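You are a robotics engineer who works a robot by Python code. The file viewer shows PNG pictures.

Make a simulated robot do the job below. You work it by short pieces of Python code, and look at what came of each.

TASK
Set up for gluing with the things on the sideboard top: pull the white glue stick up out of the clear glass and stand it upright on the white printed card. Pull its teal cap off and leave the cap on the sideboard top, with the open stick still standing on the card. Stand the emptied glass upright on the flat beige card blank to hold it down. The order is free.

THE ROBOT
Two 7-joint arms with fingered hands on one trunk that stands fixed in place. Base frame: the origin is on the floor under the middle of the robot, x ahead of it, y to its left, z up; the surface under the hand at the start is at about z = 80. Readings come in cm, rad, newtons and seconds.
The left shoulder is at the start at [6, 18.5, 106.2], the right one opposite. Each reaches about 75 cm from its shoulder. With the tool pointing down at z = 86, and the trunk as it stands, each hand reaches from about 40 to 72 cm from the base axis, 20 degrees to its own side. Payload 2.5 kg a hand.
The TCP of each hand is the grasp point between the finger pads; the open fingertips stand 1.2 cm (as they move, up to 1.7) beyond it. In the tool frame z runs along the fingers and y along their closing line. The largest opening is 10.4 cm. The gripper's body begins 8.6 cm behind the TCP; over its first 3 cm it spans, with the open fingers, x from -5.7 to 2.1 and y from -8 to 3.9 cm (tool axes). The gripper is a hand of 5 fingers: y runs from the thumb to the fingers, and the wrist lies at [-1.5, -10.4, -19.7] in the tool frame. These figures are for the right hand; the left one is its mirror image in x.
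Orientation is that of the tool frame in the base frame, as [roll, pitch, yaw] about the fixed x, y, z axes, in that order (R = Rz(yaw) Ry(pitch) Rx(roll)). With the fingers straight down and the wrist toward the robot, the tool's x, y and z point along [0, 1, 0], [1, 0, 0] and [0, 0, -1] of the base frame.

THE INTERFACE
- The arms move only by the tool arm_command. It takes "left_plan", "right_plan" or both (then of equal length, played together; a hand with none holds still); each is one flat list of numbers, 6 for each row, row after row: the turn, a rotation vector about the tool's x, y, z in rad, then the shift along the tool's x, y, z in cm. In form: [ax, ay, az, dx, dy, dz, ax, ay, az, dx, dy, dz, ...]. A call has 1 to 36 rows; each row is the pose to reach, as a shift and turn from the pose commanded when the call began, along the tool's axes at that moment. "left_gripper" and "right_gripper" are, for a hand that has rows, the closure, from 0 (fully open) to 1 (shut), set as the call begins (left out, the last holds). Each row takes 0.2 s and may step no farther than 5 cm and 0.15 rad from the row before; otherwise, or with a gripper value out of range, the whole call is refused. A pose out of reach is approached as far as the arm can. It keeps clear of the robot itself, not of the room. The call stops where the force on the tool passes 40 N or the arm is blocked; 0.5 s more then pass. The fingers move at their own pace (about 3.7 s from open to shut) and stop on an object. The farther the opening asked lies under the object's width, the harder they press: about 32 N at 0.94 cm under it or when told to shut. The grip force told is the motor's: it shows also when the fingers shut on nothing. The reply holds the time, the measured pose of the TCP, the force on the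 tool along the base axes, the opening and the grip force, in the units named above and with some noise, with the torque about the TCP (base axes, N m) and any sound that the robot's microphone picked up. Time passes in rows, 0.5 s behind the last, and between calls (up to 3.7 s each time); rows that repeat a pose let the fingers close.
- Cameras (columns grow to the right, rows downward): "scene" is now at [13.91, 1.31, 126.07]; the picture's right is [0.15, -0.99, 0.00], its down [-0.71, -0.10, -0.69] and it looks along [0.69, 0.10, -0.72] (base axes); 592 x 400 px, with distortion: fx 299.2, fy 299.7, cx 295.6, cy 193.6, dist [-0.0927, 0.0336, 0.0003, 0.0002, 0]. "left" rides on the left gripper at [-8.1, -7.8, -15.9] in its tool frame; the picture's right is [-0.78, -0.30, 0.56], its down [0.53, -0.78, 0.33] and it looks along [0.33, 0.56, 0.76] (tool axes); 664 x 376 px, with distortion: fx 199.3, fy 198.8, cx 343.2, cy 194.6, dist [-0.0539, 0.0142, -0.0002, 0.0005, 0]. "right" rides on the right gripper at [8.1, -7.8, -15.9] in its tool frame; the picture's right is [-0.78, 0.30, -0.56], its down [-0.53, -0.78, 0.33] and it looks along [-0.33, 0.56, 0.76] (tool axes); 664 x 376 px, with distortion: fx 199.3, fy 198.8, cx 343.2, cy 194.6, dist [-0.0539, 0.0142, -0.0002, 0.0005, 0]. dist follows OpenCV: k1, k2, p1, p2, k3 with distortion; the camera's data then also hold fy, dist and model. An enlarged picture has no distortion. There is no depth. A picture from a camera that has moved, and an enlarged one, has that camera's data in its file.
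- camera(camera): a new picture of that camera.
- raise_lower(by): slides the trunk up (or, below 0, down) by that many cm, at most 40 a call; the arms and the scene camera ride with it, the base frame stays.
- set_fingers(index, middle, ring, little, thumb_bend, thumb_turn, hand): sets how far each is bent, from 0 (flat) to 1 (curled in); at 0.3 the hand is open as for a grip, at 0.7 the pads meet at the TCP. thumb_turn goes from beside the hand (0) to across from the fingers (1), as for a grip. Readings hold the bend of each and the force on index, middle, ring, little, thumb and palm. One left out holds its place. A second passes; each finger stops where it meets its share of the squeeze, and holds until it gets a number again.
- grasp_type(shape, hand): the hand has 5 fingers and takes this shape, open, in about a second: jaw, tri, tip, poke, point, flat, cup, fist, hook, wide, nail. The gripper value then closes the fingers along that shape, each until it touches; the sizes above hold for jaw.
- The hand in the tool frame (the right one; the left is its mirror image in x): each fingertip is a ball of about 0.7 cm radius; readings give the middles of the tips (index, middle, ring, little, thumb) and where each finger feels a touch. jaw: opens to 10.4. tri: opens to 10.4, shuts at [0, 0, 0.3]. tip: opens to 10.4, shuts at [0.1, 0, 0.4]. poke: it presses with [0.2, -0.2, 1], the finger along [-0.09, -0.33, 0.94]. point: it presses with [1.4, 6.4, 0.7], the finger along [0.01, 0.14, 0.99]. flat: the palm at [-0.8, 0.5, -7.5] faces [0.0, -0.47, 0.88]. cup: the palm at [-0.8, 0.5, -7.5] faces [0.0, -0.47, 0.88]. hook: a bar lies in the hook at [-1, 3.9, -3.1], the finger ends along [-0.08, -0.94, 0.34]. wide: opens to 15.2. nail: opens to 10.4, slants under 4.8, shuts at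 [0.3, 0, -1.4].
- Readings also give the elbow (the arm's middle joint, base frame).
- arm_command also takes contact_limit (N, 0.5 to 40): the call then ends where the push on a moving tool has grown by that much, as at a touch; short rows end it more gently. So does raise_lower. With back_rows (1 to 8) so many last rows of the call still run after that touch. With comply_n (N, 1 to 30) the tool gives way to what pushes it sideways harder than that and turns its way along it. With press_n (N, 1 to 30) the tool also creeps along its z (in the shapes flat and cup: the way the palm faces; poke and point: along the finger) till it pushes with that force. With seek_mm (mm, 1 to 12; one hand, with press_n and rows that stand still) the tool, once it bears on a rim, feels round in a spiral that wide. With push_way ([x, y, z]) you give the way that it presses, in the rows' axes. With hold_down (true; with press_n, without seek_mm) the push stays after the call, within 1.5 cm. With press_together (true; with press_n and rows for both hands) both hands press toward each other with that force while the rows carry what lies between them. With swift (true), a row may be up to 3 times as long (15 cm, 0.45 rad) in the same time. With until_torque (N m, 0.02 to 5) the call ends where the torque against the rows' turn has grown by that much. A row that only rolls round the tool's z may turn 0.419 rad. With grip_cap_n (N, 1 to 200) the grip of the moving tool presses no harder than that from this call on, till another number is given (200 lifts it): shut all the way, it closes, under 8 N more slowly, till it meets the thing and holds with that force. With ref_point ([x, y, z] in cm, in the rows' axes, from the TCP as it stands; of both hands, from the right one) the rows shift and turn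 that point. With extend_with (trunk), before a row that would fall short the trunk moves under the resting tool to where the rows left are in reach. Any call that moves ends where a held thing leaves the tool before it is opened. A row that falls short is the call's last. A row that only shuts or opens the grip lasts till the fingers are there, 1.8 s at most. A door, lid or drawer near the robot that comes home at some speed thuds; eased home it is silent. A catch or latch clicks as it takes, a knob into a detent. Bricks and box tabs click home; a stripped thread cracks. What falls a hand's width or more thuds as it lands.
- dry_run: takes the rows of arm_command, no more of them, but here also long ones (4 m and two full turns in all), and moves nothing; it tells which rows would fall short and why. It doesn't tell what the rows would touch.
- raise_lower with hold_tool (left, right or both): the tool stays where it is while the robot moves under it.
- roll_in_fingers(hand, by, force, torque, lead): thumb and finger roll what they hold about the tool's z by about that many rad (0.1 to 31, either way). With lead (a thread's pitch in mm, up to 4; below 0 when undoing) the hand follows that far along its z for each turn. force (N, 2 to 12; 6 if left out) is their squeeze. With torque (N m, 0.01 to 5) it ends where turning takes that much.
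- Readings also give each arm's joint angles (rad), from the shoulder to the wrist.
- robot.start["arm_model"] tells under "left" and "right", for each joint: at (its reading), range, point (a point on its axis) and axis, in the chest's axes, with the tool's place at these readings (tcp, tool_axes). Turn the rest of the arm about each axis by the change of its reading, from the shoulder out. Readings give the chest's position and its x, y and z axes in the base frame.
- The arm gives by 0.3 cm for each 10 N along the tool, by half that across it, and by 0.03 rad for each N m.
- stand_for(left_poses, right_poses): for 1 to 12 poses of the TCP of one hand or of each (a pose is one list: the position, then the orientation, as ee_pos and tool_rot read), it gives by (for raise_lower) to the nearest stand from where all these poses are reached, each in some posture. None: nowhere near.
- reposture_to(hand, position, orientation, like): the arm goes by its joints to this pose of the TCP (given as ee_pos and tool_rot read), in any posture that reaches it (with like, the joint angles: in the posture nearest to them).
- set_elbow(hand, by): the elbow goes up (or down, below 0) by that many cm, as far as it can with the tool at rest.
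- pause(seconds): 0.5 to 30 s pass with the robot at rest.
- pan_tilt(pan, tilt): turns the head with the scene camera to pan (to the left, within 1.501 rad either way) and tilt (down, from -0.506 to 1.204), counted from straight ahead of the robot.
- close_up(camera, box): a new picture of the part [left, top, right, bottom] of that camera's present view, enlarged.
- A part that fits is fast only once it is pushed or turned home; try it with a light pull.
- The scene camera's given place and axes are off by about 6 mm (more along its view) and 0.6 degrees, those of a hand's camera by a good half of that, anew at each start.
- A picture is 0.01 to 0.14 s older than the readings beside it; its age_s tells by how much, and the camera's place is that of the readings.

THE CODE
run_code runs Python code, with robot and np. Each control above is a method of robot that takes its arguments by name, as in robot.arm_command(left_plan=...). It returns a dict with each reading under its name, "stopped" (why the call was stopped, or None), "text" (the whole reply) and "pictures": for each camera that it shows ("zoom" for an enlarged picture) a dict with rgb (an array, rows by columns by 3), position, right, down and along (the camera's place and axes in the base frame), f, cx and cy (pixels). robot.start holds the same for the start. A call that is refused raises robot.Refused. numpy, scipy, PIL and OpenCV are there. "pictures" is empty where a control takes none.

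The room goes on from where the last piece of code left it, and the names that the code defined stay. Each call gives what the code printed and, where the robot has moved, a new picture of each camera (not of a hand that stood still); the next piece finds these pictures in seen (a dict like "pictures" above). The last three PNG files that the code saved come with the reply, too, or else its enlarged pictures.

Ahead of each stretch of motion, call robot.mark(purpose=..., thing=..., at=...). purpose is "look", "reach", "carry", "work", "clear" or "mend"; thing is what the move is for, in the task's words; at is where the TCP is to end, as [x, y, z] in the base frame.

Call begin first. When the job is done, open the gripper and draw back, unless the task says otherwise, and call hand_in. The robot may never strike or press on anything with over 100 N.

Request:
begin()

```text
The code runs in /workdir/runs/start0.
time_s: 0.0
left_ee_pos: [46.22, 25.85, 110.42]
left_tool_rot: [-3.14, 0.002, 1.571]
left_force: [0.2, -0.6, -0.7]
left_wrist_torque: [-0.05, -0.01, 0.01]
left_width: 10.4
left_gripper_force: 0.1
left_shape: jaw
left_bend: [0.3, 0.3, 0.3, 0.3, 0.3, 0.97]
left_finger forces: [0.1, 0.0, 0.0, 0.1, 0.0, 0.0]
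left_fingertips: [[-0.65, 5.8, 0.25], [1.09, 5.91, 0.39], [2.81, 5.93, 0.05], [4.33, 5.71, -1.9], [0.01, -5.87, 0.24]]
left_joint angles: [1.655, 0.836, -0.677, 1.635, 1.194, -2.018, 0.543]
left_elbow: [24.75, 37.79, 109.35]
right_ee_pos: [50.31, -14.24, 103.28]
right_tool_rot: [3.14, 0.001, 1.57]
right_force: [0.2, 0.6, 0.1]
right_wrist_torque: [0.0, 0.0, 0.03]
right_width: 10.37
right_gripper_force: 0.0
right_shape: jaw
right_bend: [0.3, 0.3, 0.3, 0.3, 0.3, 0.97]
right_finger forces: [0.0, 0.0, 0.1, 0.1, 0.1, 0.0]
right_fingertips: [[0.65, 5.78, 0.35], [-1.08, 5.87, 0.39], [-2.82, 5.9, 0.05], [-4.28, 5.75, -1.92], [0.04, -5.91, 0.23]]
right_joint angles: [1.429, 0.506, -0.679, 1.707, 0.894, -1.997, 0.733]
right_elbow: [30.17, -30.43, 104.21]
trunk travel left (down, up): [-61.7, 23.3]
chest position: [0.43, 0.02, 106.31]
chest axes: [[1.0, -0.0002, -0.0041], [0.0002, 1.0, -0.0006], [0.0041, 0.0006, 1.0]]
head pan, tilt: [0.147, 0.798]
at 0 s; pictures: scene, right, left
```

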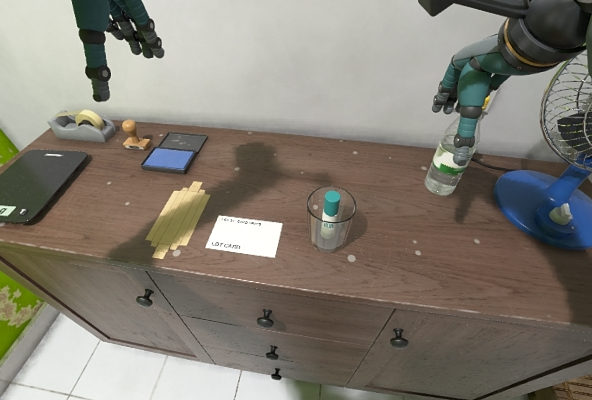

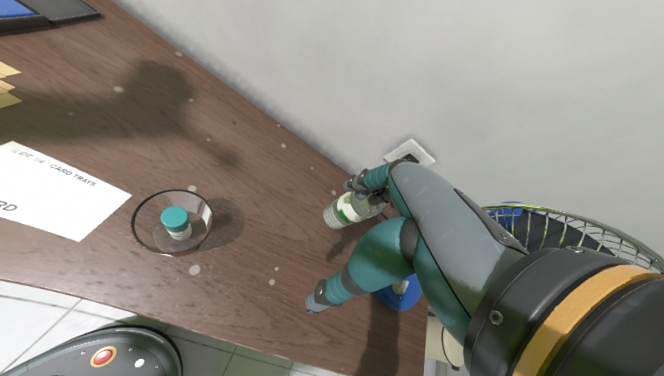

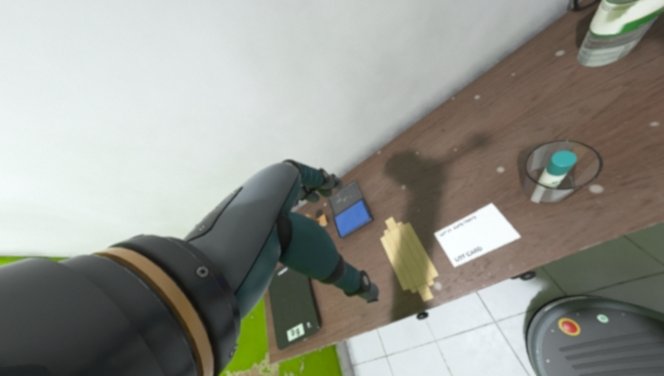

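```python
from PIL import Image
import cv2
print(robot.start.keys())
print(robot.start['arm_model'])
P=robot.start['pictures']
for k,v in P.items():
    print(k,{a:b for a,b in v.items() if a!='rgb'})
z1=robot.close_up(camera='scene',box=[285,170,381,266])['pictures']['zoom']
z2=robot.close_up(camera='right',box=[120,170,230,270])['pictures']['zoom']
z3=robot.close_up(camera='left',box=[510,120,620,220])['pictures']['zoom']
for i,z in enumerate([z1,z2,z3]):
    print({a:b for a,b in z.items() if a!='rgb'}, z['rgb'].shape)
    Image.fromarray(z['rgb']).save(f'z{i}.png')
```

```text
dict_keys(['stopped', 'text', 'time_s', 'left_ee_pos', 'left_tool_rot', 'left_force', 'left_wrist_torque', 'left_width', 'left_gripper_force', 'left_shape', 'left_bend', 'left_finger forces', 'left_fingertips', 'left_joint angles', 'left_elbow', 'right_ee_pos', 'right_tool_rot', 'right_force', 'right_wrist_torque', 'right_width', 'right_gripper_force', 'right_shape', 'right_bend', 'right_finger forces', 'right_fingertips', 'right_joint angles', 'right_elbow', 'trunk travel left (down, up)', 'chest position', 'chest axes', 'head pan, tilt', 'pictures', 'arm_model'])
{'left': {'at': [1.65475, 0.83689, -0.67701, 1.63485, 1.19415, -2.0169, 0.54297], 'range': [[-1.15192, 2.96706], [-0.40143, 2.56563], [-2.56563, 2.56563], [0.03491, 2.51327], [-2.86234, 2.86234], [-2.00713, 2.00713], [-3.00197, 3.00197]], 'point': [[5.56, 12.41, 0.03], [5.56, 18.43, 0.03], [10.96, 24.45, 0.51], [24.36, 37.64, 3.27], [28.61, 35.26, 10.11], [34.7, 27.17, 24.19], [38.05, 27.17, 19.82]], 'axis': [[0.0, -1.0, -0.0006], [-0.0879, -0.0006, 0.9961], [-0.6672, -0.7425, -0.0593], [0.6316, -0.5217, -0.5735], [-0.3513, 0.4668, -0.8116], [-0.4104, -0.8559, -0.3146], [-0.6076, -0.0007, 0.7943]], 'slides': [False, False, False, False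, False, False, False], 'tcp': [45.29, 25.68, 4.54], 'tool_axes': [[0.0, 1.0, 0.0008], [1.0, 0.0, 0.0072], [0.0072, 0.0008, -1.0]]}, 'right': {'at': [1.42908, 0.50684, -0.67841, 1.70763, 0.89343, -1.99648, 0.73269], 'range': [[-1.15192, 2.96706], [-0.40143, 2.56563], [-2.56563, 2.56563], [0.03491, 2.51327], [-2.86234, 2.86234], [-2.00713, 2.00713], [-3.00197, 3.00197]], 'point': [[5.56, -12.55, 0.01], [5.56, -18.57, 0.01], [12.57, -22.5, -0.97], [29.76, -30.57, -1.78], [33.92, -26.41, 4.22], [38.89, -15.85, 17.04], [42.24, -15.85, 12.67]], 'axis': [[0.0, -1.0, -0.0006], [-0.1371, 0.0006, -0.9906], [0.866, -0.4853, -0.1202], [-0.2883, -0.6811, 0.673], [0.2865, 0.6093, 0.7394], [0.5313, -0.7432, 0.4066], [0.6078, 0.0001, -0.7941]], 'slides': [False, False, False, False, False, False, False], 'tcp': [49.49, -14.35, -2.61], 'tool_axes': [[-0.0002, 1.0, 0.0], [1.0, 0.0002, 0.0076], [0.0076, 0.0, -1.0]]}}
scene {'position': array([ 13.91,   1.31, 126.07]), 'right': array([ 0.1457, -0.9893,  0.    ]), 'down': array([-0.7113, -0.1048, -0.695 ]), 'along': array([ 0.6876,  0.1013, -0.719 ]), 'f': 299.2, 'cx': 295.6, 'cy': 193.6, 'fy': 299.7, 'dist': array([-0.0927,  0.0336,  0.0003,  0.0002,  0.    ]), 'model': 'radial', 'age_s': 0.11}
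right {'position': array([ 42.52,  -6.11, 119.17]), 'right': array([ 0.2951, -0.7757,  0.5578]), 'down': array([-0.7764, -0.5349, -0.3331]), 'along': array([ 0.5568, -0.3348, -0.7602]), 'f': 199.3, 'cx': 343.2, 'cy': 194.6, 'fy': 198.8, 'dist': array([-0.0539,  0.0142, -0.0002,  0.0005,  0.    ]), 'model': 'radial', 'age_s': 0.108}
left {'position': array([ 38.42,  17.63, 126.12]), 'right': array([-0.2966, -0.7762, -0.5564]), 'down': array([-0.7764,  0.5353, -0.3327]), 'along': array([ 0.556 ,  0.3333, -0.7614]), 'f': 199.3, 'cx': 343.2, 'cy': 194.6, 'fy': 198.8, 'dist': array([-0.0539,  0.0142, -0.0002,  0.0005,  0.    ]), 'model': 'radial', 'age_s': 0.115}
{'position': array([ 13.91,   1.31, 126.07]), 'right': array([ 0.1457, -0.9893,  0.    ]), 'down': array([-0.7113, -0.1048, -0.695 ]), 'along': array([ 0.6876,  0.1013, -0.719 ]), 'f': 1231.7, 'cx': 140.0, 'cy': 97.7, 'age_s': 0.11} (399, 592, 3)
{'position': array([ 42.52,  -6.11, 119.17]), 'right': array([ 0.2951, -0.7757,  0.5578]), 'down': array([-0.7764, -0.5349, -0.3331]), 'along': array([ 0.5568, -0.3348, -0.7602]), 'f': 711.1, 'cx': 957.3, 'cy': 92.2, 'age_s': 0.108} (377, 664, 3)
{'position': array([ 38.42,  17.63, 126.12]), 'right': array([-0.2966, -0.7762, -0.5564]), 'down': array([-0.7764,  0.5353, -0.3327]), 'along': array([ 0.556 ,  0.3333, -0.7614]), 'f': 712.8, 'cx': -496.0, 'cy': 280.6, 'age_s': 0.115} (377, 664, 3)
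at 0 s; pictures: z0.png, z1.png, z2.png
```

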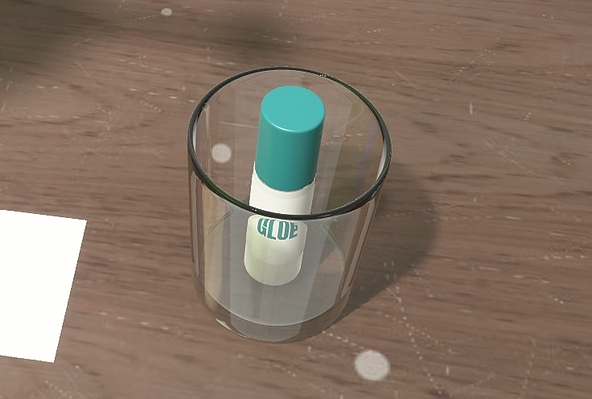

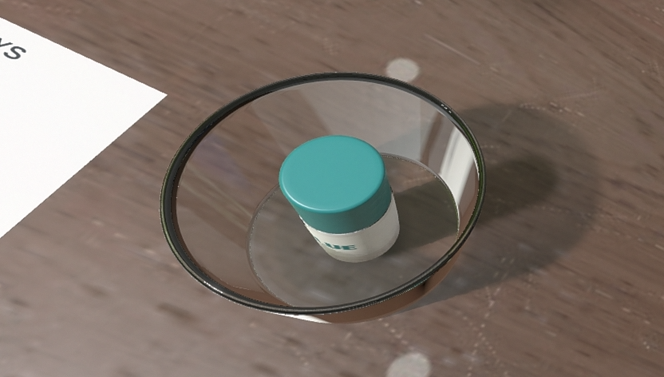

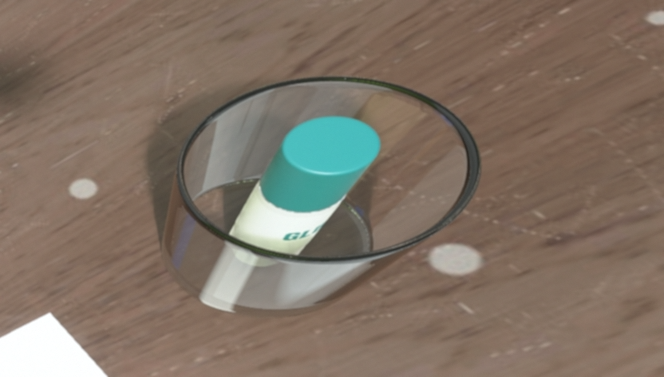

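```python
from scipy.spatial.transform import Rotation as Rot
from scipy.optimize import least_squares
def ray(c,u,v):
    fx=c['f']; fy=c.get('fy',fx)
    if 'dist' in c and c['dist'] is not None:
        K=np.array([[fx,0,c['cx']],[0,fy,c['cy']],[0,0,1.]])
        x,y=cv2.undistortPoints(np.array([[[u,v]]],float),K,np.array(c['dist'],float))[0,0]
    else:
        x=(u-c['cx'])/fx; y=(v-c['cy'])/fy
    d=x*np.array(c['right'])+y*np.array(c['down'])+np.array(c['along'])
    return np.array(c['position'],float), d/np.linalg.norm(d)
def proj(c,p):
    p=np.atleast_2d(p)-np.array(c['position'])
    x=p@np.array(c['right']);y=p@np.array(c['down']);z=p@np.array(c['along'])
    x=x/z;y=y/z
    if 'dist' in c and c['dist'] is not None:
        k1,k2,p1,p2,k3=c['dist'];r2=x*x+y*y
        s=1+k1*r2+k2*r2**2+k3*r2**3
        x,y=x*s+2*p1*x*y+p2*(r2+2*x*x), y*s+p1*(r2+2*y*y)+2*p2*x*y
    return np.c_[c['f']*x+c['cx'],c.get('fy',c['f'])*y+c['cy']]
def onz(c,u,v,z):
    o,d=ray(c,u,v); return o+d*(z-o[2])/d[2]
def tri(obs):
    A=np.zeros((3,3));b=np.zeros(3);R=[]
    for c,u,v in obs:
        o,d=ray(c,u,v);M=np.eye(3)-np.outer(d,d);A+=M;b+=M@o;R.append((o,M))
    p=np.linalg.solve(A,b)
    return p,[round(float(np.linalg.norm(M@(p-o))),2) for o,M in R]
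np.set_printoptions(precision=2,suppress=True)
print('cap top',tri([(z1,293,108),(z2,332,171),(z3,331,145)]))
print('card corner',tri([(z1,86,220),(z2,167,95),(z3,50,313)]))
print('dot',tri([(z1,371.5,365),(z2,408,367),(z3,455,259)]))
print('dot2',tri([(z1,221,153),(z2,402,69),(z3,83,188)]))
z4=robot.close_up(camera='scene',box=[135,165,295,275])['pictures']['zoom']
z5=robot.close_up(camera='left',box=[370,190,530,310])['pictures']['zoom']
z6=robot.close_up(camera='right',box=[0,120,150,260])['pictures']['zoom']
for i,z in enumerate([z4,z5,z6]):
    Image.fromarray(z['rgb']).save(f'z{i}.png')
```

```text
cap top (array([47.44,  0.23, 91.28]), [0.04, 0.35, 0.31])
card corner (array([49.15,  8.78, 80.62]), [0.28, 0.38, 0.37])
dot (array([43.67, -4.41, 80.11]), [0.13, 0.3, 0.41])
dot2 (array([54.31,  3.3 , 80.51]), [0.08, 0.3, 0.31])
at 0 s; pictures: z0.png, z1.png, z2.png
```

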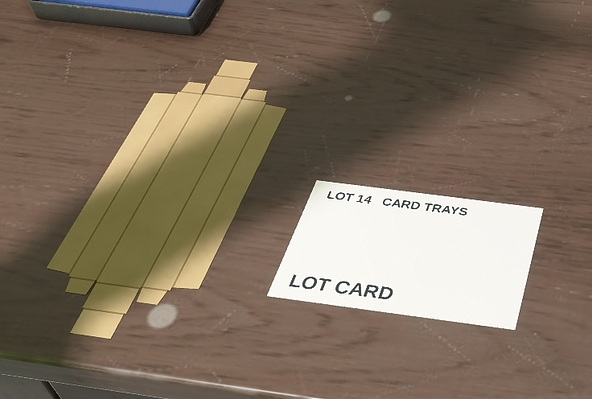

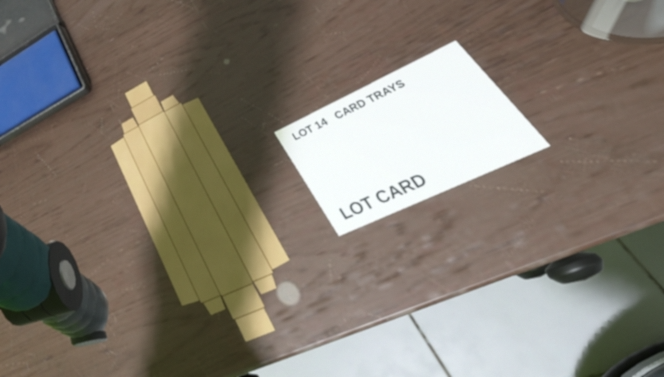

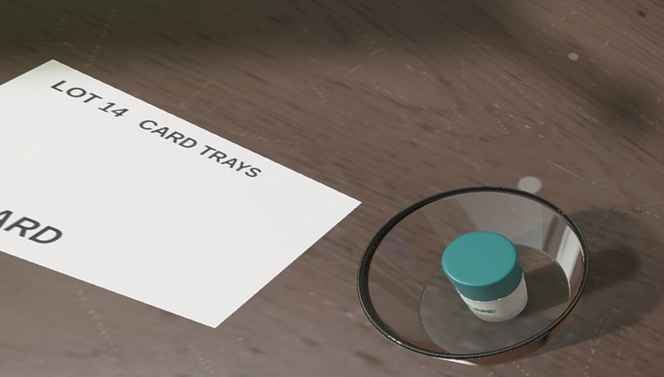

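```python
print('card FL',tri([(z4,317,180),(z5,274,132),(z6,53,59)]))
print('card FR',tri([(z4,543,208),(z5,457,41),(z6,361,202)]))
print('card NR',tri([(z4,516,330),(z5,550,146),(z6,215,328)]))
print('card NL',tri([(z4,267,297),(z5,339,236)]))
for n,a,b in [('far tab L',(226,59),(125,94)),('far tab R',(257,63),(146,81)),('FL',(153,93),(111,146)),('FR',(286,109),(198,98)),('NR',(198,289),(289,260)),('NL',(47,268),(181,305)),('near tab L',(70,333),(246,342)),('near tab R',(110,339),(275,330))]:
    print(n,tri([(z4,*a),(z5,*b)]), onz(z4,*a,80.3),onz(z5,*b,80.3))
# fit circles
def fitcirc(obs,p0):
    def res(p):
        r=[]
        for c,pts in obs:
            for u,v in pts:
                q=onz(c,u,v,p[2]); r.append(np.hypot(q[0]-p[0],q[1]-p[1])-p[3])
        return r
    s=least_squares(res,p0); return s.x,np.abs(s.fun).max()
rim=[(z1,[(188,135),(391,150),(280,67),(300,219),(205,97),(360,203),(215,188),(350,88)]),
     (z2,[(160,215),(488,178),(340,72),(280,313),(220,105),(420,272),(190,280),(450,105)]),
     (z3,[(177,175),(481,165),(325,77),(320,261),(230,103),(430,228),(205,228),(430,103)])]
print('rim',fitcirc(rim,[47,0,89,4]))
for o in rim:
    for z in (88,89,90):
        pts=np.array([onz(o[0],u,v,z) for u,v in o[1]])
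        s=least_squares(lambda p:np.hypot(pts[:,0]-p[0],pts[:,1]-p[1])-p[2],[47,0,4]);print(z,s.x,end=' | ')
    print()
cap=[(z1,[(261,107),(325,110),(293,85),(293,131)]),(z2,[(279,178),(385,165),(335,135),(327,208)]),(z3,[(282,150),(381,142),(335,116),(328,174)])]
print('cap',fitcirc(cap,[47,0,91,1.3]))
for o in cap:
    for z in (90.5,91,91.5):
        pts=np.array([onz(o[0],u,v,z) for u,v in o[1]])
        s=least_squares(lambda p:np.hypot(pts[:,0]-p[0],pts[:,1]-p[1])-p[2],[47,0,1]);print(z,s.x,end=' | ')
    print()
```

```text
card FL (array([49.09, 21.29, 80.87]), [0.5, 0.48, 0.4])
card FR (array([49.11,  8.76, 80.71]), [0.28, 0.37, 0.35])
card NR (array([41.65,  8.78, 80.37]), [0.31, 0.51, 0.4])
card NL (array([41.79, 21.51, 80.54]), [0.56, 0.56])
far tab L (array([56.78, 29.5 , 82.01]), [0.4, 0.4]) [58.2  30.92 80.3 ] [57.74 29.62 80.3 ]
far tab R (array([56.85, 27.55, 81.92]), [0.44, 0.44]) [58.13 28.86 80.3 ] [57.8  27.55 80.3 ]
FL (array([53.56, 32.54, 81.9 ]), [0.57, 0.57]) [54.68 34.18 80.3 ] [54.44 32.59 80.3 ]
FR (array([53.77, 24.71, 81.51]), [0.43, 0.43]) [54.57 25.69 80.3 ] [54.45 24.55 80.3 ]
NR (array([41.6 , 25.  , 80.79]), [0.61, 0.61]) [41.57 25.77 80.3 ] [42.   24.57 80.3 ]
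NL (array([41.6 , 33.04, 80.92]), [0.7, 0.7]) [41.66 34.13 80.3 ] [42.04 32.64 80.3 ]
near tab L (array([38.23, 30.07, 80.8 ]), [0.71, 0.71]) [38.15 31.04 80.3 ] [38.65 29.6  80.3 ]
near tab R (array([38.27, 28.04, 80.7 ]), [0.71, 0.71]) [38.12 28.91 80.3 ] [38.69 27.53 80.3 ]
rim (array([47.44,  0.24, 89.5 ,  3.96]), np.float64(0.6121653389340942))
88 [48.85  0.17  4.21] | 89 [47.94  0.2   4.1 ] | 90 [47.02  0.23  3.99] | 
88 [47.32  0.46  4.16] | 89 [47.17  0.25  4.03] | 90 [47.02  0.04  3.89] | 
88 [48.19 -0.39  4.01] | 89 [47.93  0.08  3.9 ] | 90 [47.67  0.56  3.8 ] | 
cap (array([47.41,  0.22, 91.32,  1.22]), np.float64(0.39663582718308843))
90.5 [48.27  0.21  1.27] | 91 [47.79  0.23  1.25] | 91.5 [47.31  0.24  1.23] | 
90.5 [47.25  0.27  1.21] | 91 [47.17  0.15  1.19] | 91.5 [47.08  0.04  1.17] | 
90.5 [47.98 -0.09  1.22] | 91 [47.84  0.15  1.2 ] | 91.5 [47.71  0.4   1.18] |
at 0 s; pictures: none, as the robot has not moved
```

```python
plane_obs=[
 [('s',z4,317,180),('l',z5,274,132),('r',z6,53,59)],
 [('s',z4,543,208),('l',z5,457,41),('r',z6,361,202)],
 [('s',z4,516,330),('l',z5,550,146),('r',z6,215,328)],
 [('s',z4,267,297),('l',z5,339,236)],
 [('s',z1,371.5,365),('r',z2,408,367),('l',z3,455,259)],
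 [('s',z1,221,153),('r',z2,402,69),('l',z3,83,188)],
 [('s',z4,162,316),('l',z5,288,293)],
]
for a,b in [((226,59),(125,94)),((257,63),(146,81)),((153,93),(111,146)),((286,109),(198,98)),((198,289),(289,260)),((47,268),(181,305)),((70,333),(246,342)),((110,339),(275,330))]:
    plane_obs.append([('s',z4,*a),('l',z5,*b)])
plane_obs.append([('s',z1,166,12),('r',z6,573,56)])
free_obs=[[('s',z1,293,108),('r',z2,332,171),('l',z3,331,145)]]
def corr(c,e):
    # e: shift (3) and rotvec (3) in camera axes
    B=np.c_[c['right'],c['down'],c['along']]
    B2=B@Rot.from_rotvec(e[3:]).as_matrix()
    d=dict(c); d['position']=np.array(c['position'])+B@e[:3]; d['right'],d['down'],d['along']=B2.T
    return d
def BA(plane_obs,free_obs,known=[],zprior=(80,0.6)):
    sig={'s':np.array([.35,.35,.6,.006,.006,.006]),'l':np.array([.2,.2,.35,.0035,.0035,.0035]),'r':np.array([.2,.2,.35,.0035,.0035,.0035])}
    x0=[0.]*18+[80.3]
    for o in plane_obs: x0+=list(tri([a[1:] for a in o])[0][:2])
    for o in free_obs: x0+=list(tri([a[1:] for a in o])[0])
    def un(x):
        E={k:x[6*i:6*i+6]*sig[k] for i,k in enumerate('slr')}
        n=len(plane_obs)
        pts=[np.r_[x[19+2*i:21+2*i],x[18]] for i in range(n)]+[x[19+2*n+3*i:22+2*n+3*i] for i in range(len(free_obs))]
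        return E,pts
    def res(x):
        E,pts=un(x); r=list(x[:18])+[(x[18]-zprior[0])/zprior[1]]
        for o,p in list(zip(plane_obs+free_obs,pts))+known:
            for k,c,u,v in o:
                oo,d=ray(corr(c,E[k]),u,v); w=p-oo
                r+=list((w-d*(w@d))/0.06)
        return np.array(r)
    s=least_squares(res,x0); E,pts=un(s.x)
    cov=np.linalg.inv(s.jac.T@s.jac)
    return E,pts,s,np.sqrt(np.diag(cov))
E,pts,s,sd=BA(plane_obs,free_obs)
print(s.x[:19],s.cost,sd[18],sd[-3:]); print(np.array(pts))
print('rim',fitcirc([(corr(c,E[k]),p) for k,(c,p) in zip('srl',rim)],[47,0,89,4]))
print('cap',fitcirc([(corr(c,E[k]),p) for k,(c,p) in zip('srl',cap)],[47,0,91,1.2]))
def circ(x,y,z,r): 
    t=np.linspace(0,2*np.pi,90); return np.c_[x+r*np.cos(t),y+r*np.sin(t),np.full(90,z)]
def overlay(c,curves,name,sc=2):
    im=cv2.resize(c['rgb'],None,fx=sc,fy=sc,interpolation=cv2.INTER_CUBIC)
    for cu in curves:
        for u,v in proj(c,cu):
            if np.isfinite(u) and abs(u)<1e4 and abs(v)<1e4: cv2.circle(im,(int((u+.5)*sc),int((v+.5)*sc)),1,(255,0,0),-1)
    Image.fromarray(im).save(name)
cx,cy,cz=pts[-1]; zt=s.x[18]
cur=[circ(cx,cy,cz,1.22),circ(cx,cy,cz-3.5,1.22),circ(cx,cy,cz-10,1.15),circ(cx,cy,cz-1.8,4),circ(cx,cy,zt,3.4)]
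for i,(k,c) in enumerate(zip('srl',[z1,z2,z3])): overlay(corr(c,E[k]),cur,f'z{i}.png')
```

```text
[ 0.67  0.38  2.58 -0.56  0.33 -1.47 -0.37  0.93 -1.7  -0.47 -0.17  0.52
  0.3  -0.42  0.74 -0.35  0.53  0.74 80.25] 19.695879090429578 0.4205854271273695 [0.21 0.17 0.34]
[[49.22 21.16 80.25]
 [49.18  8.55 80.25]
 [41.64  8.55 80.25]
 [41.63 21.16 80.25]
 [43.6  -4.53 80.25]
 [54.32  3.1  80.25]
 [39.78 25.81 80.25]
 [57.47 29.76 80.25]
 [57.48 27.72 80.25]
 [54.09 32.82 80.25]
 [54.09 24.68 80.25]
 [41.51 24.7  80.25]
 [41.55 32.83 80.25]
 [38.14 29.78 80.25]
 [38.16 27.71 80.25]
 [63.91  6.89 80.25]
 [47.38  0.04 91.11]]
rim (array([47.41,  0.06, 89.31,  3.93]), np.float64(0.18782544027132309))
cap (array([47.41,  0.03, 91.08,  1.2 ]), np.float64(0.08281267663138947))
at 0 s; pictures: z0.png, z1.png, z2.png
```

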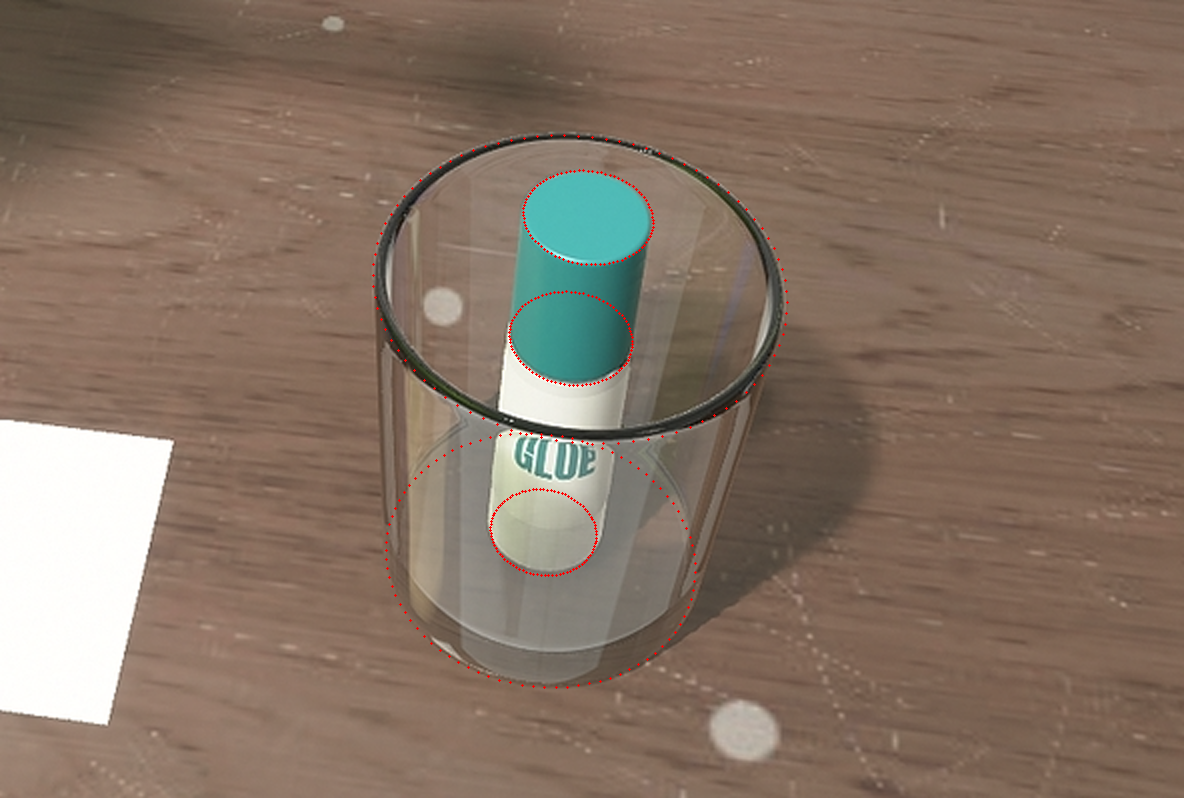

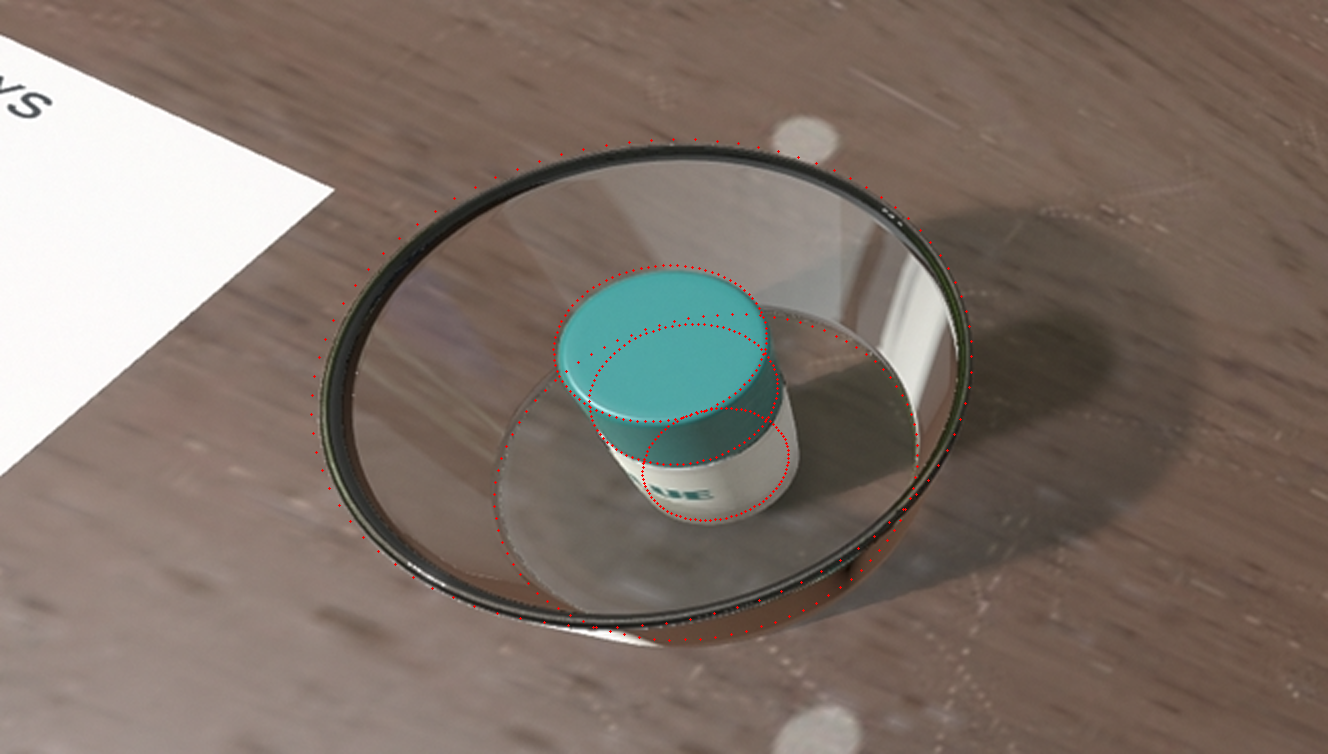

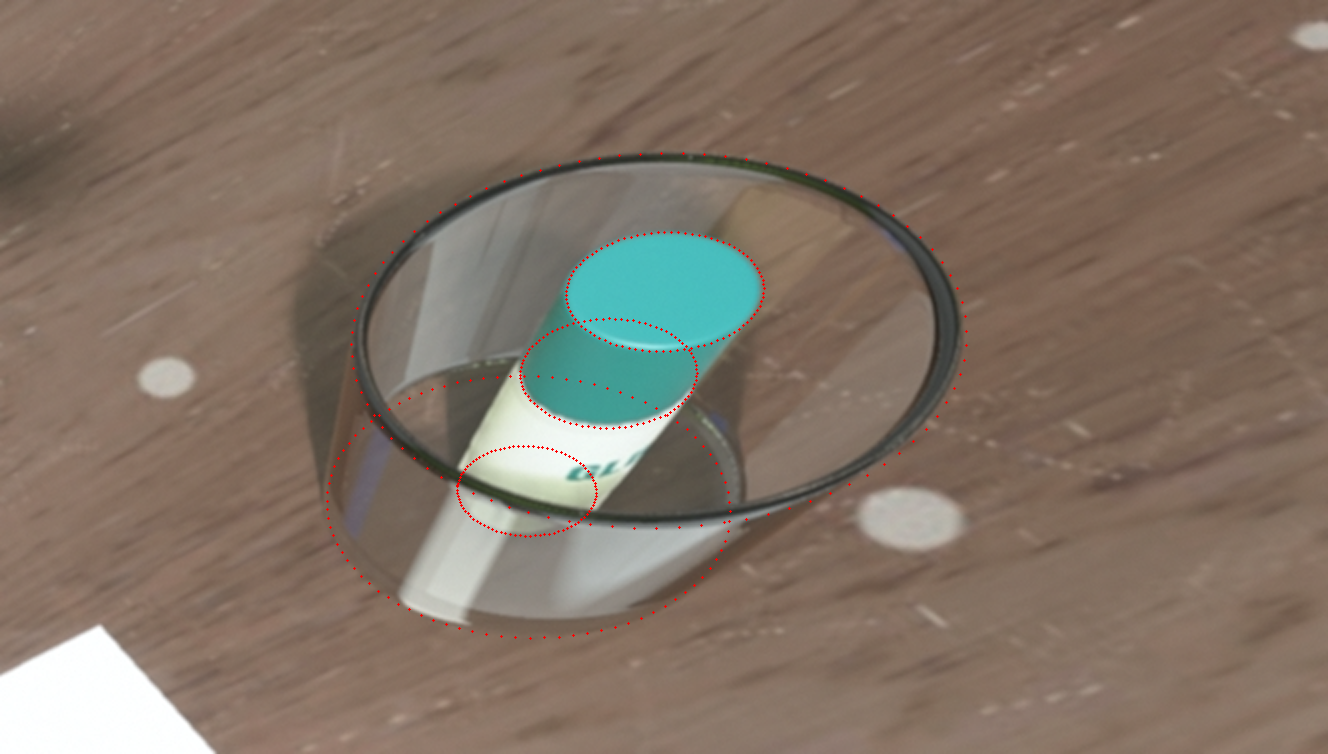

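```python
from scipy.spatial.transform import Slerp
R0=np.array([[0,1,0],[1,0,0],[0,0,-1.]]).T
def Rz(d): return Rot.from_euler('z',d,degrees=True).as_matrix()
def down(yaw): return Rz(yaw)@R0
def side_left(head,tilt):
    h=np.array([np.cos(np.radians(head)),np.sin(np.radians(head)),0]);t=np.radians(tilt);up=np.array([0,0,1.])
    z=np.cos(t)*h-np.sin(t)*up; x=-np.sin(t)*h-np.cos(t)*up
    return np.c_[x,np.cross(z,x),z]
def eul(R): return list(Rot.from_matrix(R).as_euler('xyz'))
S=robot.start
cmd={h:(np.array(S[h+'_ee_pos'],float),Rot.from_euler('xyz',S[h+'_tool_rot']).as_matrix()) for h in('left','right')}
def rows(h,poses):
    p0,Rr=cmd[h];out=[]
    for p,R in poses:
        out+=list(Rot.from_matrix(Rr.T@R).as_rotvec())+list(Rr.T@(np.array(p,float)-p0))
    return [float(v) for v in out]
AM=S['arm_model']
def fk(h,q,chest=np.array(S['chest position']),CA=np.array(S['chest axes']).T):
    m=AM[h];R=np.eye(3);t=np.zeros(3);J=[]
    for i in range(7):
        pt=np.array(m['point'][i]);ax=np.array(m['axis'][i]);J.append(chest+CA@(R@pt+t))
        Ri=Rot.from_rotvec(ax/np.linalg.norm(ax)*(q[i]-m['at'][i])).as_matrix()
        t=R@(pt-Ri@pt)+t;R=R@Ri
    return chest+CA@(R@np.array(m['tcp'])+t),CA@R@np.array(m['tool_axes']).T,np.array(J)
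def ik(h,p,R,q0,dz=0):
    lo,hi=np.array(AM[h]['range']).T;q0=np.clip(q0,lo+1e-3,hi-1e-3)
    ch=np.array(S['chest position'])+[0,0,dz]
    def res(q):
        pp,RR,_=fk(h,q,ch);return np.r_[pp-p,30*Rot.from_matrix(RR.T@R).as_rotvec(),0.15*(q-q0)]
    s=least_squares(res,q0,bounds=(lo,hi));return s.x,np.linalg.norm(s.fun[:6]),fk(h,s.x,ch)[2]
print(side_left(-90,30))
for yaw in (0,20,40,60):
    q=np.array(S['right_joint angles'])
    for p in ([47.4,0,90],[47.4,0,100.5],[45.4,14,100.5],[45.4,14,88.7],[47,6,82.5]):
        q,e,J=ik('right',np.array(p),down(yaw),q);print(yaw,p,q,round(e,2),'elb',J[3],'wr',J[5])
    r=robot.dry_run(right_plan=rows('right',[(p,down(yaw)) for p in ([47.4,0,96],[47.4,0,90],[47.4,0,100.5],[45.4,14,100.5],[45.4,14,88.7],[45.4,14,94],[56,6,82.5])]));print(r['text'])
for head in (-50,-70,-90,-110):
  for tilt in (25,40):
    q,e,J=ik('left',np.array([45.4,14.5,84.5]),side_left(head,tilt),np.array(S['left_joint angles']));print(head,tilt,q,round(e,2),'elb',J[3],'wr',J[5])
    R=side_left(head,tilt);p=np.array([45.4,14.5,84.5])
    print(robot.dry_run(left_plan=rows('left',[(p-8*R[:,2],R),(p,R)]))['text'])
```

```text
[[-0.    1.    0.  ]
 [ 0.5   0.   -0.87]
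 [-0.87  0.   -0.5 ]]
0 [47.4, 0, 90] [ 1.17  0.22 -0.98  1.81  0.59 -1.9   1.09] 0.0 elb [ 31.04 -22.89  97.01] wr [ 36.95  -1.5  109.73]
0 [47.4, 0, 100.5] [ 1.48  0.18 -0.93  1.68  0.83 -2.01  1.09] 0.0 elb [ 32.84 -21.77 105.17] wr [ 36.95  -1.5  120.23]
0 [45.4, 14, 100.5] [ 1.6  -0.27 -1.04  1.27  0.73 -1.93  1.2 ] 0.0 elb [ 31.52  -9.74 108.06] wr [ 34.95  12.5  120.23]
0 [45.4, 14, 88.7] [ 1.34 -0.19 -1.24  1.41  0.61 -1.79  1.33] 0.0 elb [ 31.6  -11.69 100.84] wr [ 34.95  12.5  108.43]
0 [47, 6, 82.5] [ 1.19  0.12 -1.29  1.65  0.56 -1.69  1.31] 0.0 elb [ 31.26 -19.91  96.71] wr [ 36.55   4.5  102.23]
every row is in reach
right fingertips at the last pose, as now bent (base frame): [[61.7, 6.6, 82.2], [61.8, 4.9, 82.1], [61.8, 3.2, 82.5], [61.6, 1.7, 84.4], [50.0, 6.0, 82.3]]
20 [47.4, 0, 90] [ 1.14  0.32 -0.92  1.84  0.74 -1.7   0.76] 0.0 elb [ 30.27 -25.44  96.52] wr [ 38.09  -4.98 109.73]
20 [47.4, 0, 100.5] [ 1.4   0.23 -0.8   1.71  0.9  -1.88  0.73] 0.0 elb [ 32.47 -23.19 103.17] wr [ 38.09  -4.98 120.23]
20 [45.4, 14, 100.5] [ 1.52 -0.19 -0.95  1.37  0.77 -1.82  0.87] 0.0 elb [ 32.23 -11.92 106.05] wr [ 36.09   9.02 120.23]
20 [45.4, 14, 88.7] [ 1.25 -0.09 -1.14  1.52  0.62 -1.65  0.96] 0.0 elb [ 31.6  -14.2   98.68] wr [ 36.09   9.02 108.43]
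20 [47, 6, 82.5] [ 1.09  0.2  -1.16  1.71  0.6  -1.52  0.9 ] 0.0 elb [ 30.13 -22.2   94.62] wr [ 37.69   1.02 102.23]
every row is in reach
right fingertips at the last pose, as now bent (base frame): [[61.1, 8.5, 82.2], [61.8, 7.0, 82.1], [62.4, 5.4, 82.5], [62.7, 3.9, 84.4], [50.3, 3.9, 82.3]]
40 [47.4, 0, 90] [ 1.11  0.36 -0.84  1.78  0.93 -1.57  0.36] 0.0 elb [ 29.7  -26.69  96.09] wr [ 40.36  -7.86 109.73]
40 [47.4, 0, 100.5] [ 1.38  0.28 -0.75  1.65  1.08 -1.75  0.37] 0.0 elb [ 32.13 -24.61 102.73] wr [ 40.36  -7.86 120.23]
40 [45.4, 14, 100.5] [ 1.49 -0.12 -0.9   1.38  0.93 -1.68  0.54] 0.0 elb [ 32.64 -13.88 105.37] wr [ 38.36   6.13 120.23]
40 [45.4, 14, 88.7] [ 1.22 -0.02 -1.07  1.52  0.77 -1.5   0.58] 0.0 elb [ 31.61 -16.18  97.91] wr [ 38.36   6.14 108.43]
40 [47, 6, 82.5] [ 1.05  0.26 -1.07  1.68  0.78 -1.36  0.48] 0.0 elb [ 29.53 -23.71  93.98] wr [ 39.96  -1.86 102.23]
every row is in reach
right fingertips at the last pose, as now bent (base frame): [[59.9, 10.2, 82.2], [61.1, 8.9, 82.1], [62.2, 7.6, 82.5], [63.0, 6.3, 84.4], [51.3, 2.2, 82.3]]
60 [47.4, 0, 90] [ 1.1   0.34 -0.75  1.65  1.13 -1.54 -0.08] 0.0 elb [ 29.71 -26.2   95.74] wr [ 43.47  -9.8  109.73]
60 [47.4, 0, 100.5] [ 1.37  0.26 -0.68  1.51  1.25 -1.72 -0.03] 0.0 elb [ 32.16 -24.31 102.46] wr [ 43.47  -9.8  120.23]
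60 [45.4, 14, 100.5] [ 1.47 -0.1  -0.83  1.29  1.09 -1.61  0.13] 0.0 elb [ 32.68 -14.29 104.89] wr [ 41.47   4.2  120.23]
60 [45.4, 14, 88.7] [ 1.19 -0.01 -0.97  1.43  0.96 -1.42  0.13] 0.0 elb [ 31.42 -16.5   97.27] wr [ 41.47   4.2  108.43]
60 [47, 6, 82.5] [ 1.02  0.24 -0.95  1.56  0.99 -1.33 -0.02] 0.0 elb [ 29.23 -23.36  93.29] wr [ 43.07  -3.8  102.23]
every row is in reach
right fingertips at the last pose, as now bent (base frame): [[58.2, 11.3, 82.2], [59.8, 10.5, 82.1], [61.2, 9.7, 82.5], [62.4, 8.8, 84.4], [52.9, 0.9, 82.3]]
-50 25 [-0.16 -0.08  0.2   2.32  0.42 -1.    0.88] 0.0 elb [ 3.57 16.73 79.4 ] wr [25.5  21.97 91.47]
left hand would fall short: row 1, 2 (row 1: joint 4, 7 at its end (1 is at the shoulder); short by 0.5 cm and 0.017 rad; another posture of the arm reaches the last pose; with extend_with the robot looks for a place from which the rows are in reach)
left fingertips at the last pose, as now bent (base frame): [[50.1, 17.8, 84.9], [49.7, 18.3, 83.3], [49.1, 19.2, 81.9], [47.4, 20.8, 81.4], [40.9, 10.5, 84.4]]
-50 40 [-0.01  0.34 -0.08  2.37  0.18 -1.28  1.34] 0.0 elb [ 7.82 27.2  80.76] wr [27.07 20.11 96.03]
left hand would fall short: row 1 (row 1: joint 4 at its end (1 is at the shoulder); short by 2.8 cm and 0.14 rad; another posture of the arm reaches the last pose; with extend_with the robot looks for a place from which the rows are in reach)
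left fingertips at the last pose, as now bent (base frame): [[50.1, 17.7, 84.8], [49.6, 18.6, 83.4], [48.7, 19.7, 82.3], [47.0, 21.4, 82.4], [40.9, 10.5, 84.3]]
-70 25 [-0.02  0.14  0.32  2.11  0.95 -1.16  0.61] 0.0 elb [ 7.24 22.88 79.63] wr [29.25 28.32 91.47]
every row is in reach
left fingertips at the last pose, as now bent (base frame): [[50.9, 15.9, 84.9], [50.8, 16.6, 83.3], [50.5, 17.6, 81.9], [49.4, 19.7, 81.4], [39.8, 12.3, 84.4]]
-70 40 [ 0.05  0.35  0.13  2.21  0.72 -1.26  0.85] 0.0 elb [ 9.34 28.01 81.2 ] wr [30.09 26.04 96.03]
every row is in reach
left fingertips at the last pose, as now bent (base frame): [[51.0, 15.9, 84.7], [50.7, 16.9, 83.4], [50.3, 18.2, 82.3], [49.2, 20.4, 82.4], [39.8, 12.3, 84.3]]
-90 25 [ 0.16  0.34  0.27  1.81  1.33 -1.31  0.36] 0.0 elb [11.88 27.98 81.66] wr [34.95 33.01 91.47]
every row is in reach
left fingertips at the last pose, as now bent (base frame): [[51.1, 13.9, 84.9], [51.2, 14.6, 83.3], [51.3, 15.6, 81.9], [51.0, 18.0, 81.4], [39.4, 14.3, 84.4]]
-90 40 [ 0.2   0.51  0.11  1.94  1.18 -1.28  0.51] 0.0 elb [12.56 31.87 83.73] wr [34.95 30.58 96.03]
every row is in reach
left fingertips at the last pose, as now bent (base frame): [[51.1, 13.8, 84.7], [51.2, 14.9, 83.4], [51.3, 16.3, 82.3], [51.0, 18.7, 82.4], [39.4, 14.3, 84.3]]
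-110 25 [ 0.41  0.51  0.04  1.42  1.64 -1.47  0.09] 0.0 elb [17.31 31.71 85.6 ] wr [41.91 35.47 91.48]
every row is in reach
left fingertips at the last pose, as now bent (base frame): [[50.6, 12.0, 84.9], [50.9, 12.5, 83.3], [51.3, 13.5, 81.9], [51.9, 15.8, 81.4], [39.7, 16.3, 84.4]]
-110 40 [ 0.44  0.64 -0.09  1.6   1.53 -1.37  0.16] 0.0 elb [17.03 34.36 87.39] wr [41.08 33.18 96.03]
every row is in reach
left fingertips at the last pose, as now bent (base frame): [[50.5, 11.9, 84.7], [51.0, 12.8, 83.4], [51.5, 14.1, 82.3], [52.1, 16.5, 82.4], [39.7, 16.3, 84.3]]
at 0 s; pictures: scene
```

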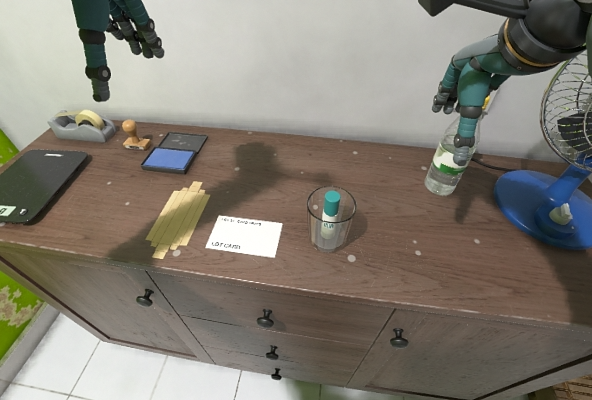

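```python
def ease(n):
    t=np.arange(1,n+1)/n; return 3*t**2-2*t**3
def bez(ctrl,s):
    c=[np.array(a,float) for a in ctrl]
    while len(c)>1: c=[(1-s)*a+s*b for a,b in zip(c[:-1],c[1:])]
    return c[0]
def path(h,ctrl,R=None,n=10,rot_end=1.0,start=None):
    p0,Ra=cmd[h] if start is None else start
    Rb=Ra if R is None else R
    sl=Slerp([0,1],Rot.from_matrix([Ra,Rb]))
    dense=np.array([bez([p0]+list(ctrl),s) for s in np.linspace(0,1,300)])
    L=np.r_[0,np.cumsum(np.linalg.norm(np.diff(dense,axis=0),axis=1))]+np.linspace(0,1e-6,300)
    out=[]
    for s in ease(n):
        p=np.array([np.interp(s*L[-1],L,dense[:,k]) for k in range(3)])
        out.append((p,sl(min(1,s/rot_end)).as_matrix()))
    return out
last=None
def go(left=None,right=None,**kw):
    global last
    a={}
    if left: a['left_plan']=rows('left',left)
    if right: a['right_plan']=rows('right',right)
    r=robot.arm_command(**a,**kw); last=r
    for h,ps in(('left',left),('right',right)):
        if ps:
            if r['stopped']: cmd[h]=(np.array(r[h+'_ee_pos'],float),Rot.from_euler('xyz',r[h+'_tool_rot']).as_matrix())
            else: cmd[h]=(np.array(ps[-1][0],float),ps[-1][1])
    print(r['text']);return r
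def tips(r,h):
    R=Rot.from_euler('xyz',r[h+'_tool_rot']).as_matrix()
    return np.array(r[h+'_ee_pos'])+np.array(r[h+'_fingertips'])@R.T
sc=corr(P['scene'],E['s'])
print('bottle',onz(sc,440,185,80.25),'edge',onz(sc,300,290,80.25),'pad',onz(sc,186,174,80.25),'scale',onz(sc,30,223,80.25))
RR=down(35)
robot.mark(purpose='reach',thing='white glue stick',at=[47.4,0.05,90.1])
r=robot.grasp_type(shape='tri',hand='right');print(r['right_fingertips'])
r=go(right=path('right',[[47.4,-2,102],[47.4,0.05,100],[47.4,0.05,94.5]],RR,n=11,rot_end=0.9),right_gripper=0.6)
```

```text
bottle [ 64.86 -23.39  80.25] edge [36.44  3.46 80.25] pad [59.44 32.36 80.25] scale [41.11 57.94 80.25]
[[0.92, 5.81, 0.32], [-0.91, 5.86, 0.42], [-2.53, -0.73, -5.05], [-3.61, -0.88, -5.62], [0.04, -5.91, 0.23]]
time_s: 4.3
left_ee_pos: [46.08, 25.9, 110.36]
left_tool_rot: [-3.14, 0.004, 1.571]
left_force: [-0.1, 0.3, 0.8]
left_wrist_torque: [0.01, -0.01, 0.0]
left_width: 10.4
left_gripper_force: 0.1
left_shape: jaw
left_bend: [0.3, 0.3, 0.3, 0.3, 0.3, 0.97]
left_finger forces: [0.0, 0.0, 0.1, 0.0, 0.0, 0.0]
left_fingertips: [[-0.65, 5.8, 0.25], [1.09, 5.91, 0.39], [2.81, 5.93, 0.05], [4.33, 5.71, -1.9], [0.01, -5.87, 0.24]]
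left_joint angles: [1.655, 0.836, -0.677, 1.634, 1.196, -2.018, 0.543]
left_elbow: [24.75, 37.79, 109.35]
right_ee_pos: [47.33, -0.02, 94.59]
right_tool_rot: [3.139, 0.002, 2.184]
right_force: [0.3, 1.4, -0.4]
right_wrist_torque: [-0.04, -0.01, 0.0]
right_width: 4.0
right_gripper_force: 0.0
right_shape: tri
right_bend: [0.54, 0.54, 0.95, 0.96, 0.54, 1.0]
right_finger forces: [0.1, 0.1, 0.0, 0.0, 0.0, 0.0]
right_fingertips: [[0.93, 2.74, 0.47], [-0.92, 2.76, 0.39], [-2.55, -0.72, -5.5], [-3.63, -0.76, -6.24], [-0.01, -2.92, 0.29]]
right_joint angles: [1.363, 0.431, -0.998, 1.794, 1.091, -1.546, 0.572]
right_elbow: [30.92, -28.27, 102.06]
right joints allow a turn about the tool's z of: [2.269, -1.745]
trunk travel left (down, up): [-61.7, 23.3]
chest position: [0.38, 0.08, 106.21]
chest axes: [[1.0, 0.0, -0.0041], [0.0, 1.0, -0.001], [0.0041, 0.001, 1.0]]
head pan, tilt: [0.147, 0.798]
at 4 s; pictures: scene, right
```

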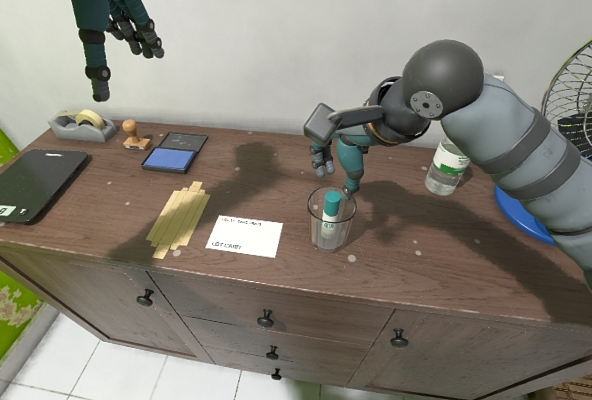

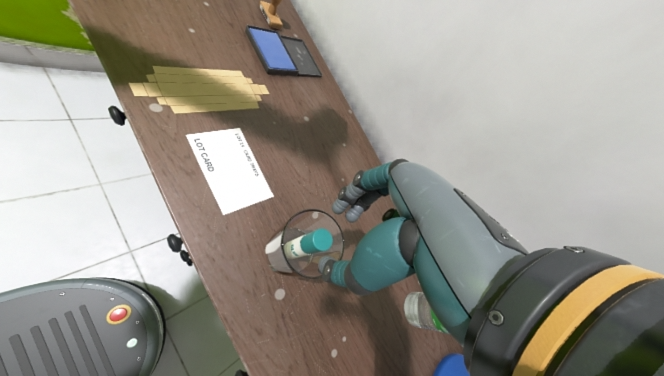

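```python
za=robot.close_up(camera='scene',box=[285,130,385,230])['pictures']['zoom']
zb=robot.close_up(camera='right',box=[240,175,400,310])['pictures']['zoom']
zc=robot.close_up(camera='left',box=[510,90,660,210])['pictures']['zoom']
T=tips(r,'right');print(T)
def ball(c,p,rad=0.7):
    d=p-c['position'];d/=np.linalg.norm(d);a=np.cross(d,[0,0,1]);a/=np.linalg.norm(a);b=np.cross(d,a)
    t=np.linspace(0,2*np.pi,40)[:,None];return p+rad*(np.cos(t)*a+np.sin(t)*b)
for i,(k,c) in enumerate(zip('srl',[za,zb,zc])):
    cc=corr(c,E[k]); overlay(cc,cur+[ball(cc,T[j]) for j in(0,1,4)],f'z{i}.png')
```

```text
[[ 49.04   2.32  94.13]
 [ 50.12   0.82  94.21]
 [ 48.19  -2.52 100.09]
 [ 48.78  -3.43 100.84]
 [ 44.95  -1.71  94.29]]
at 4 s; pictures: z0.png, z1.png, z2.png
```

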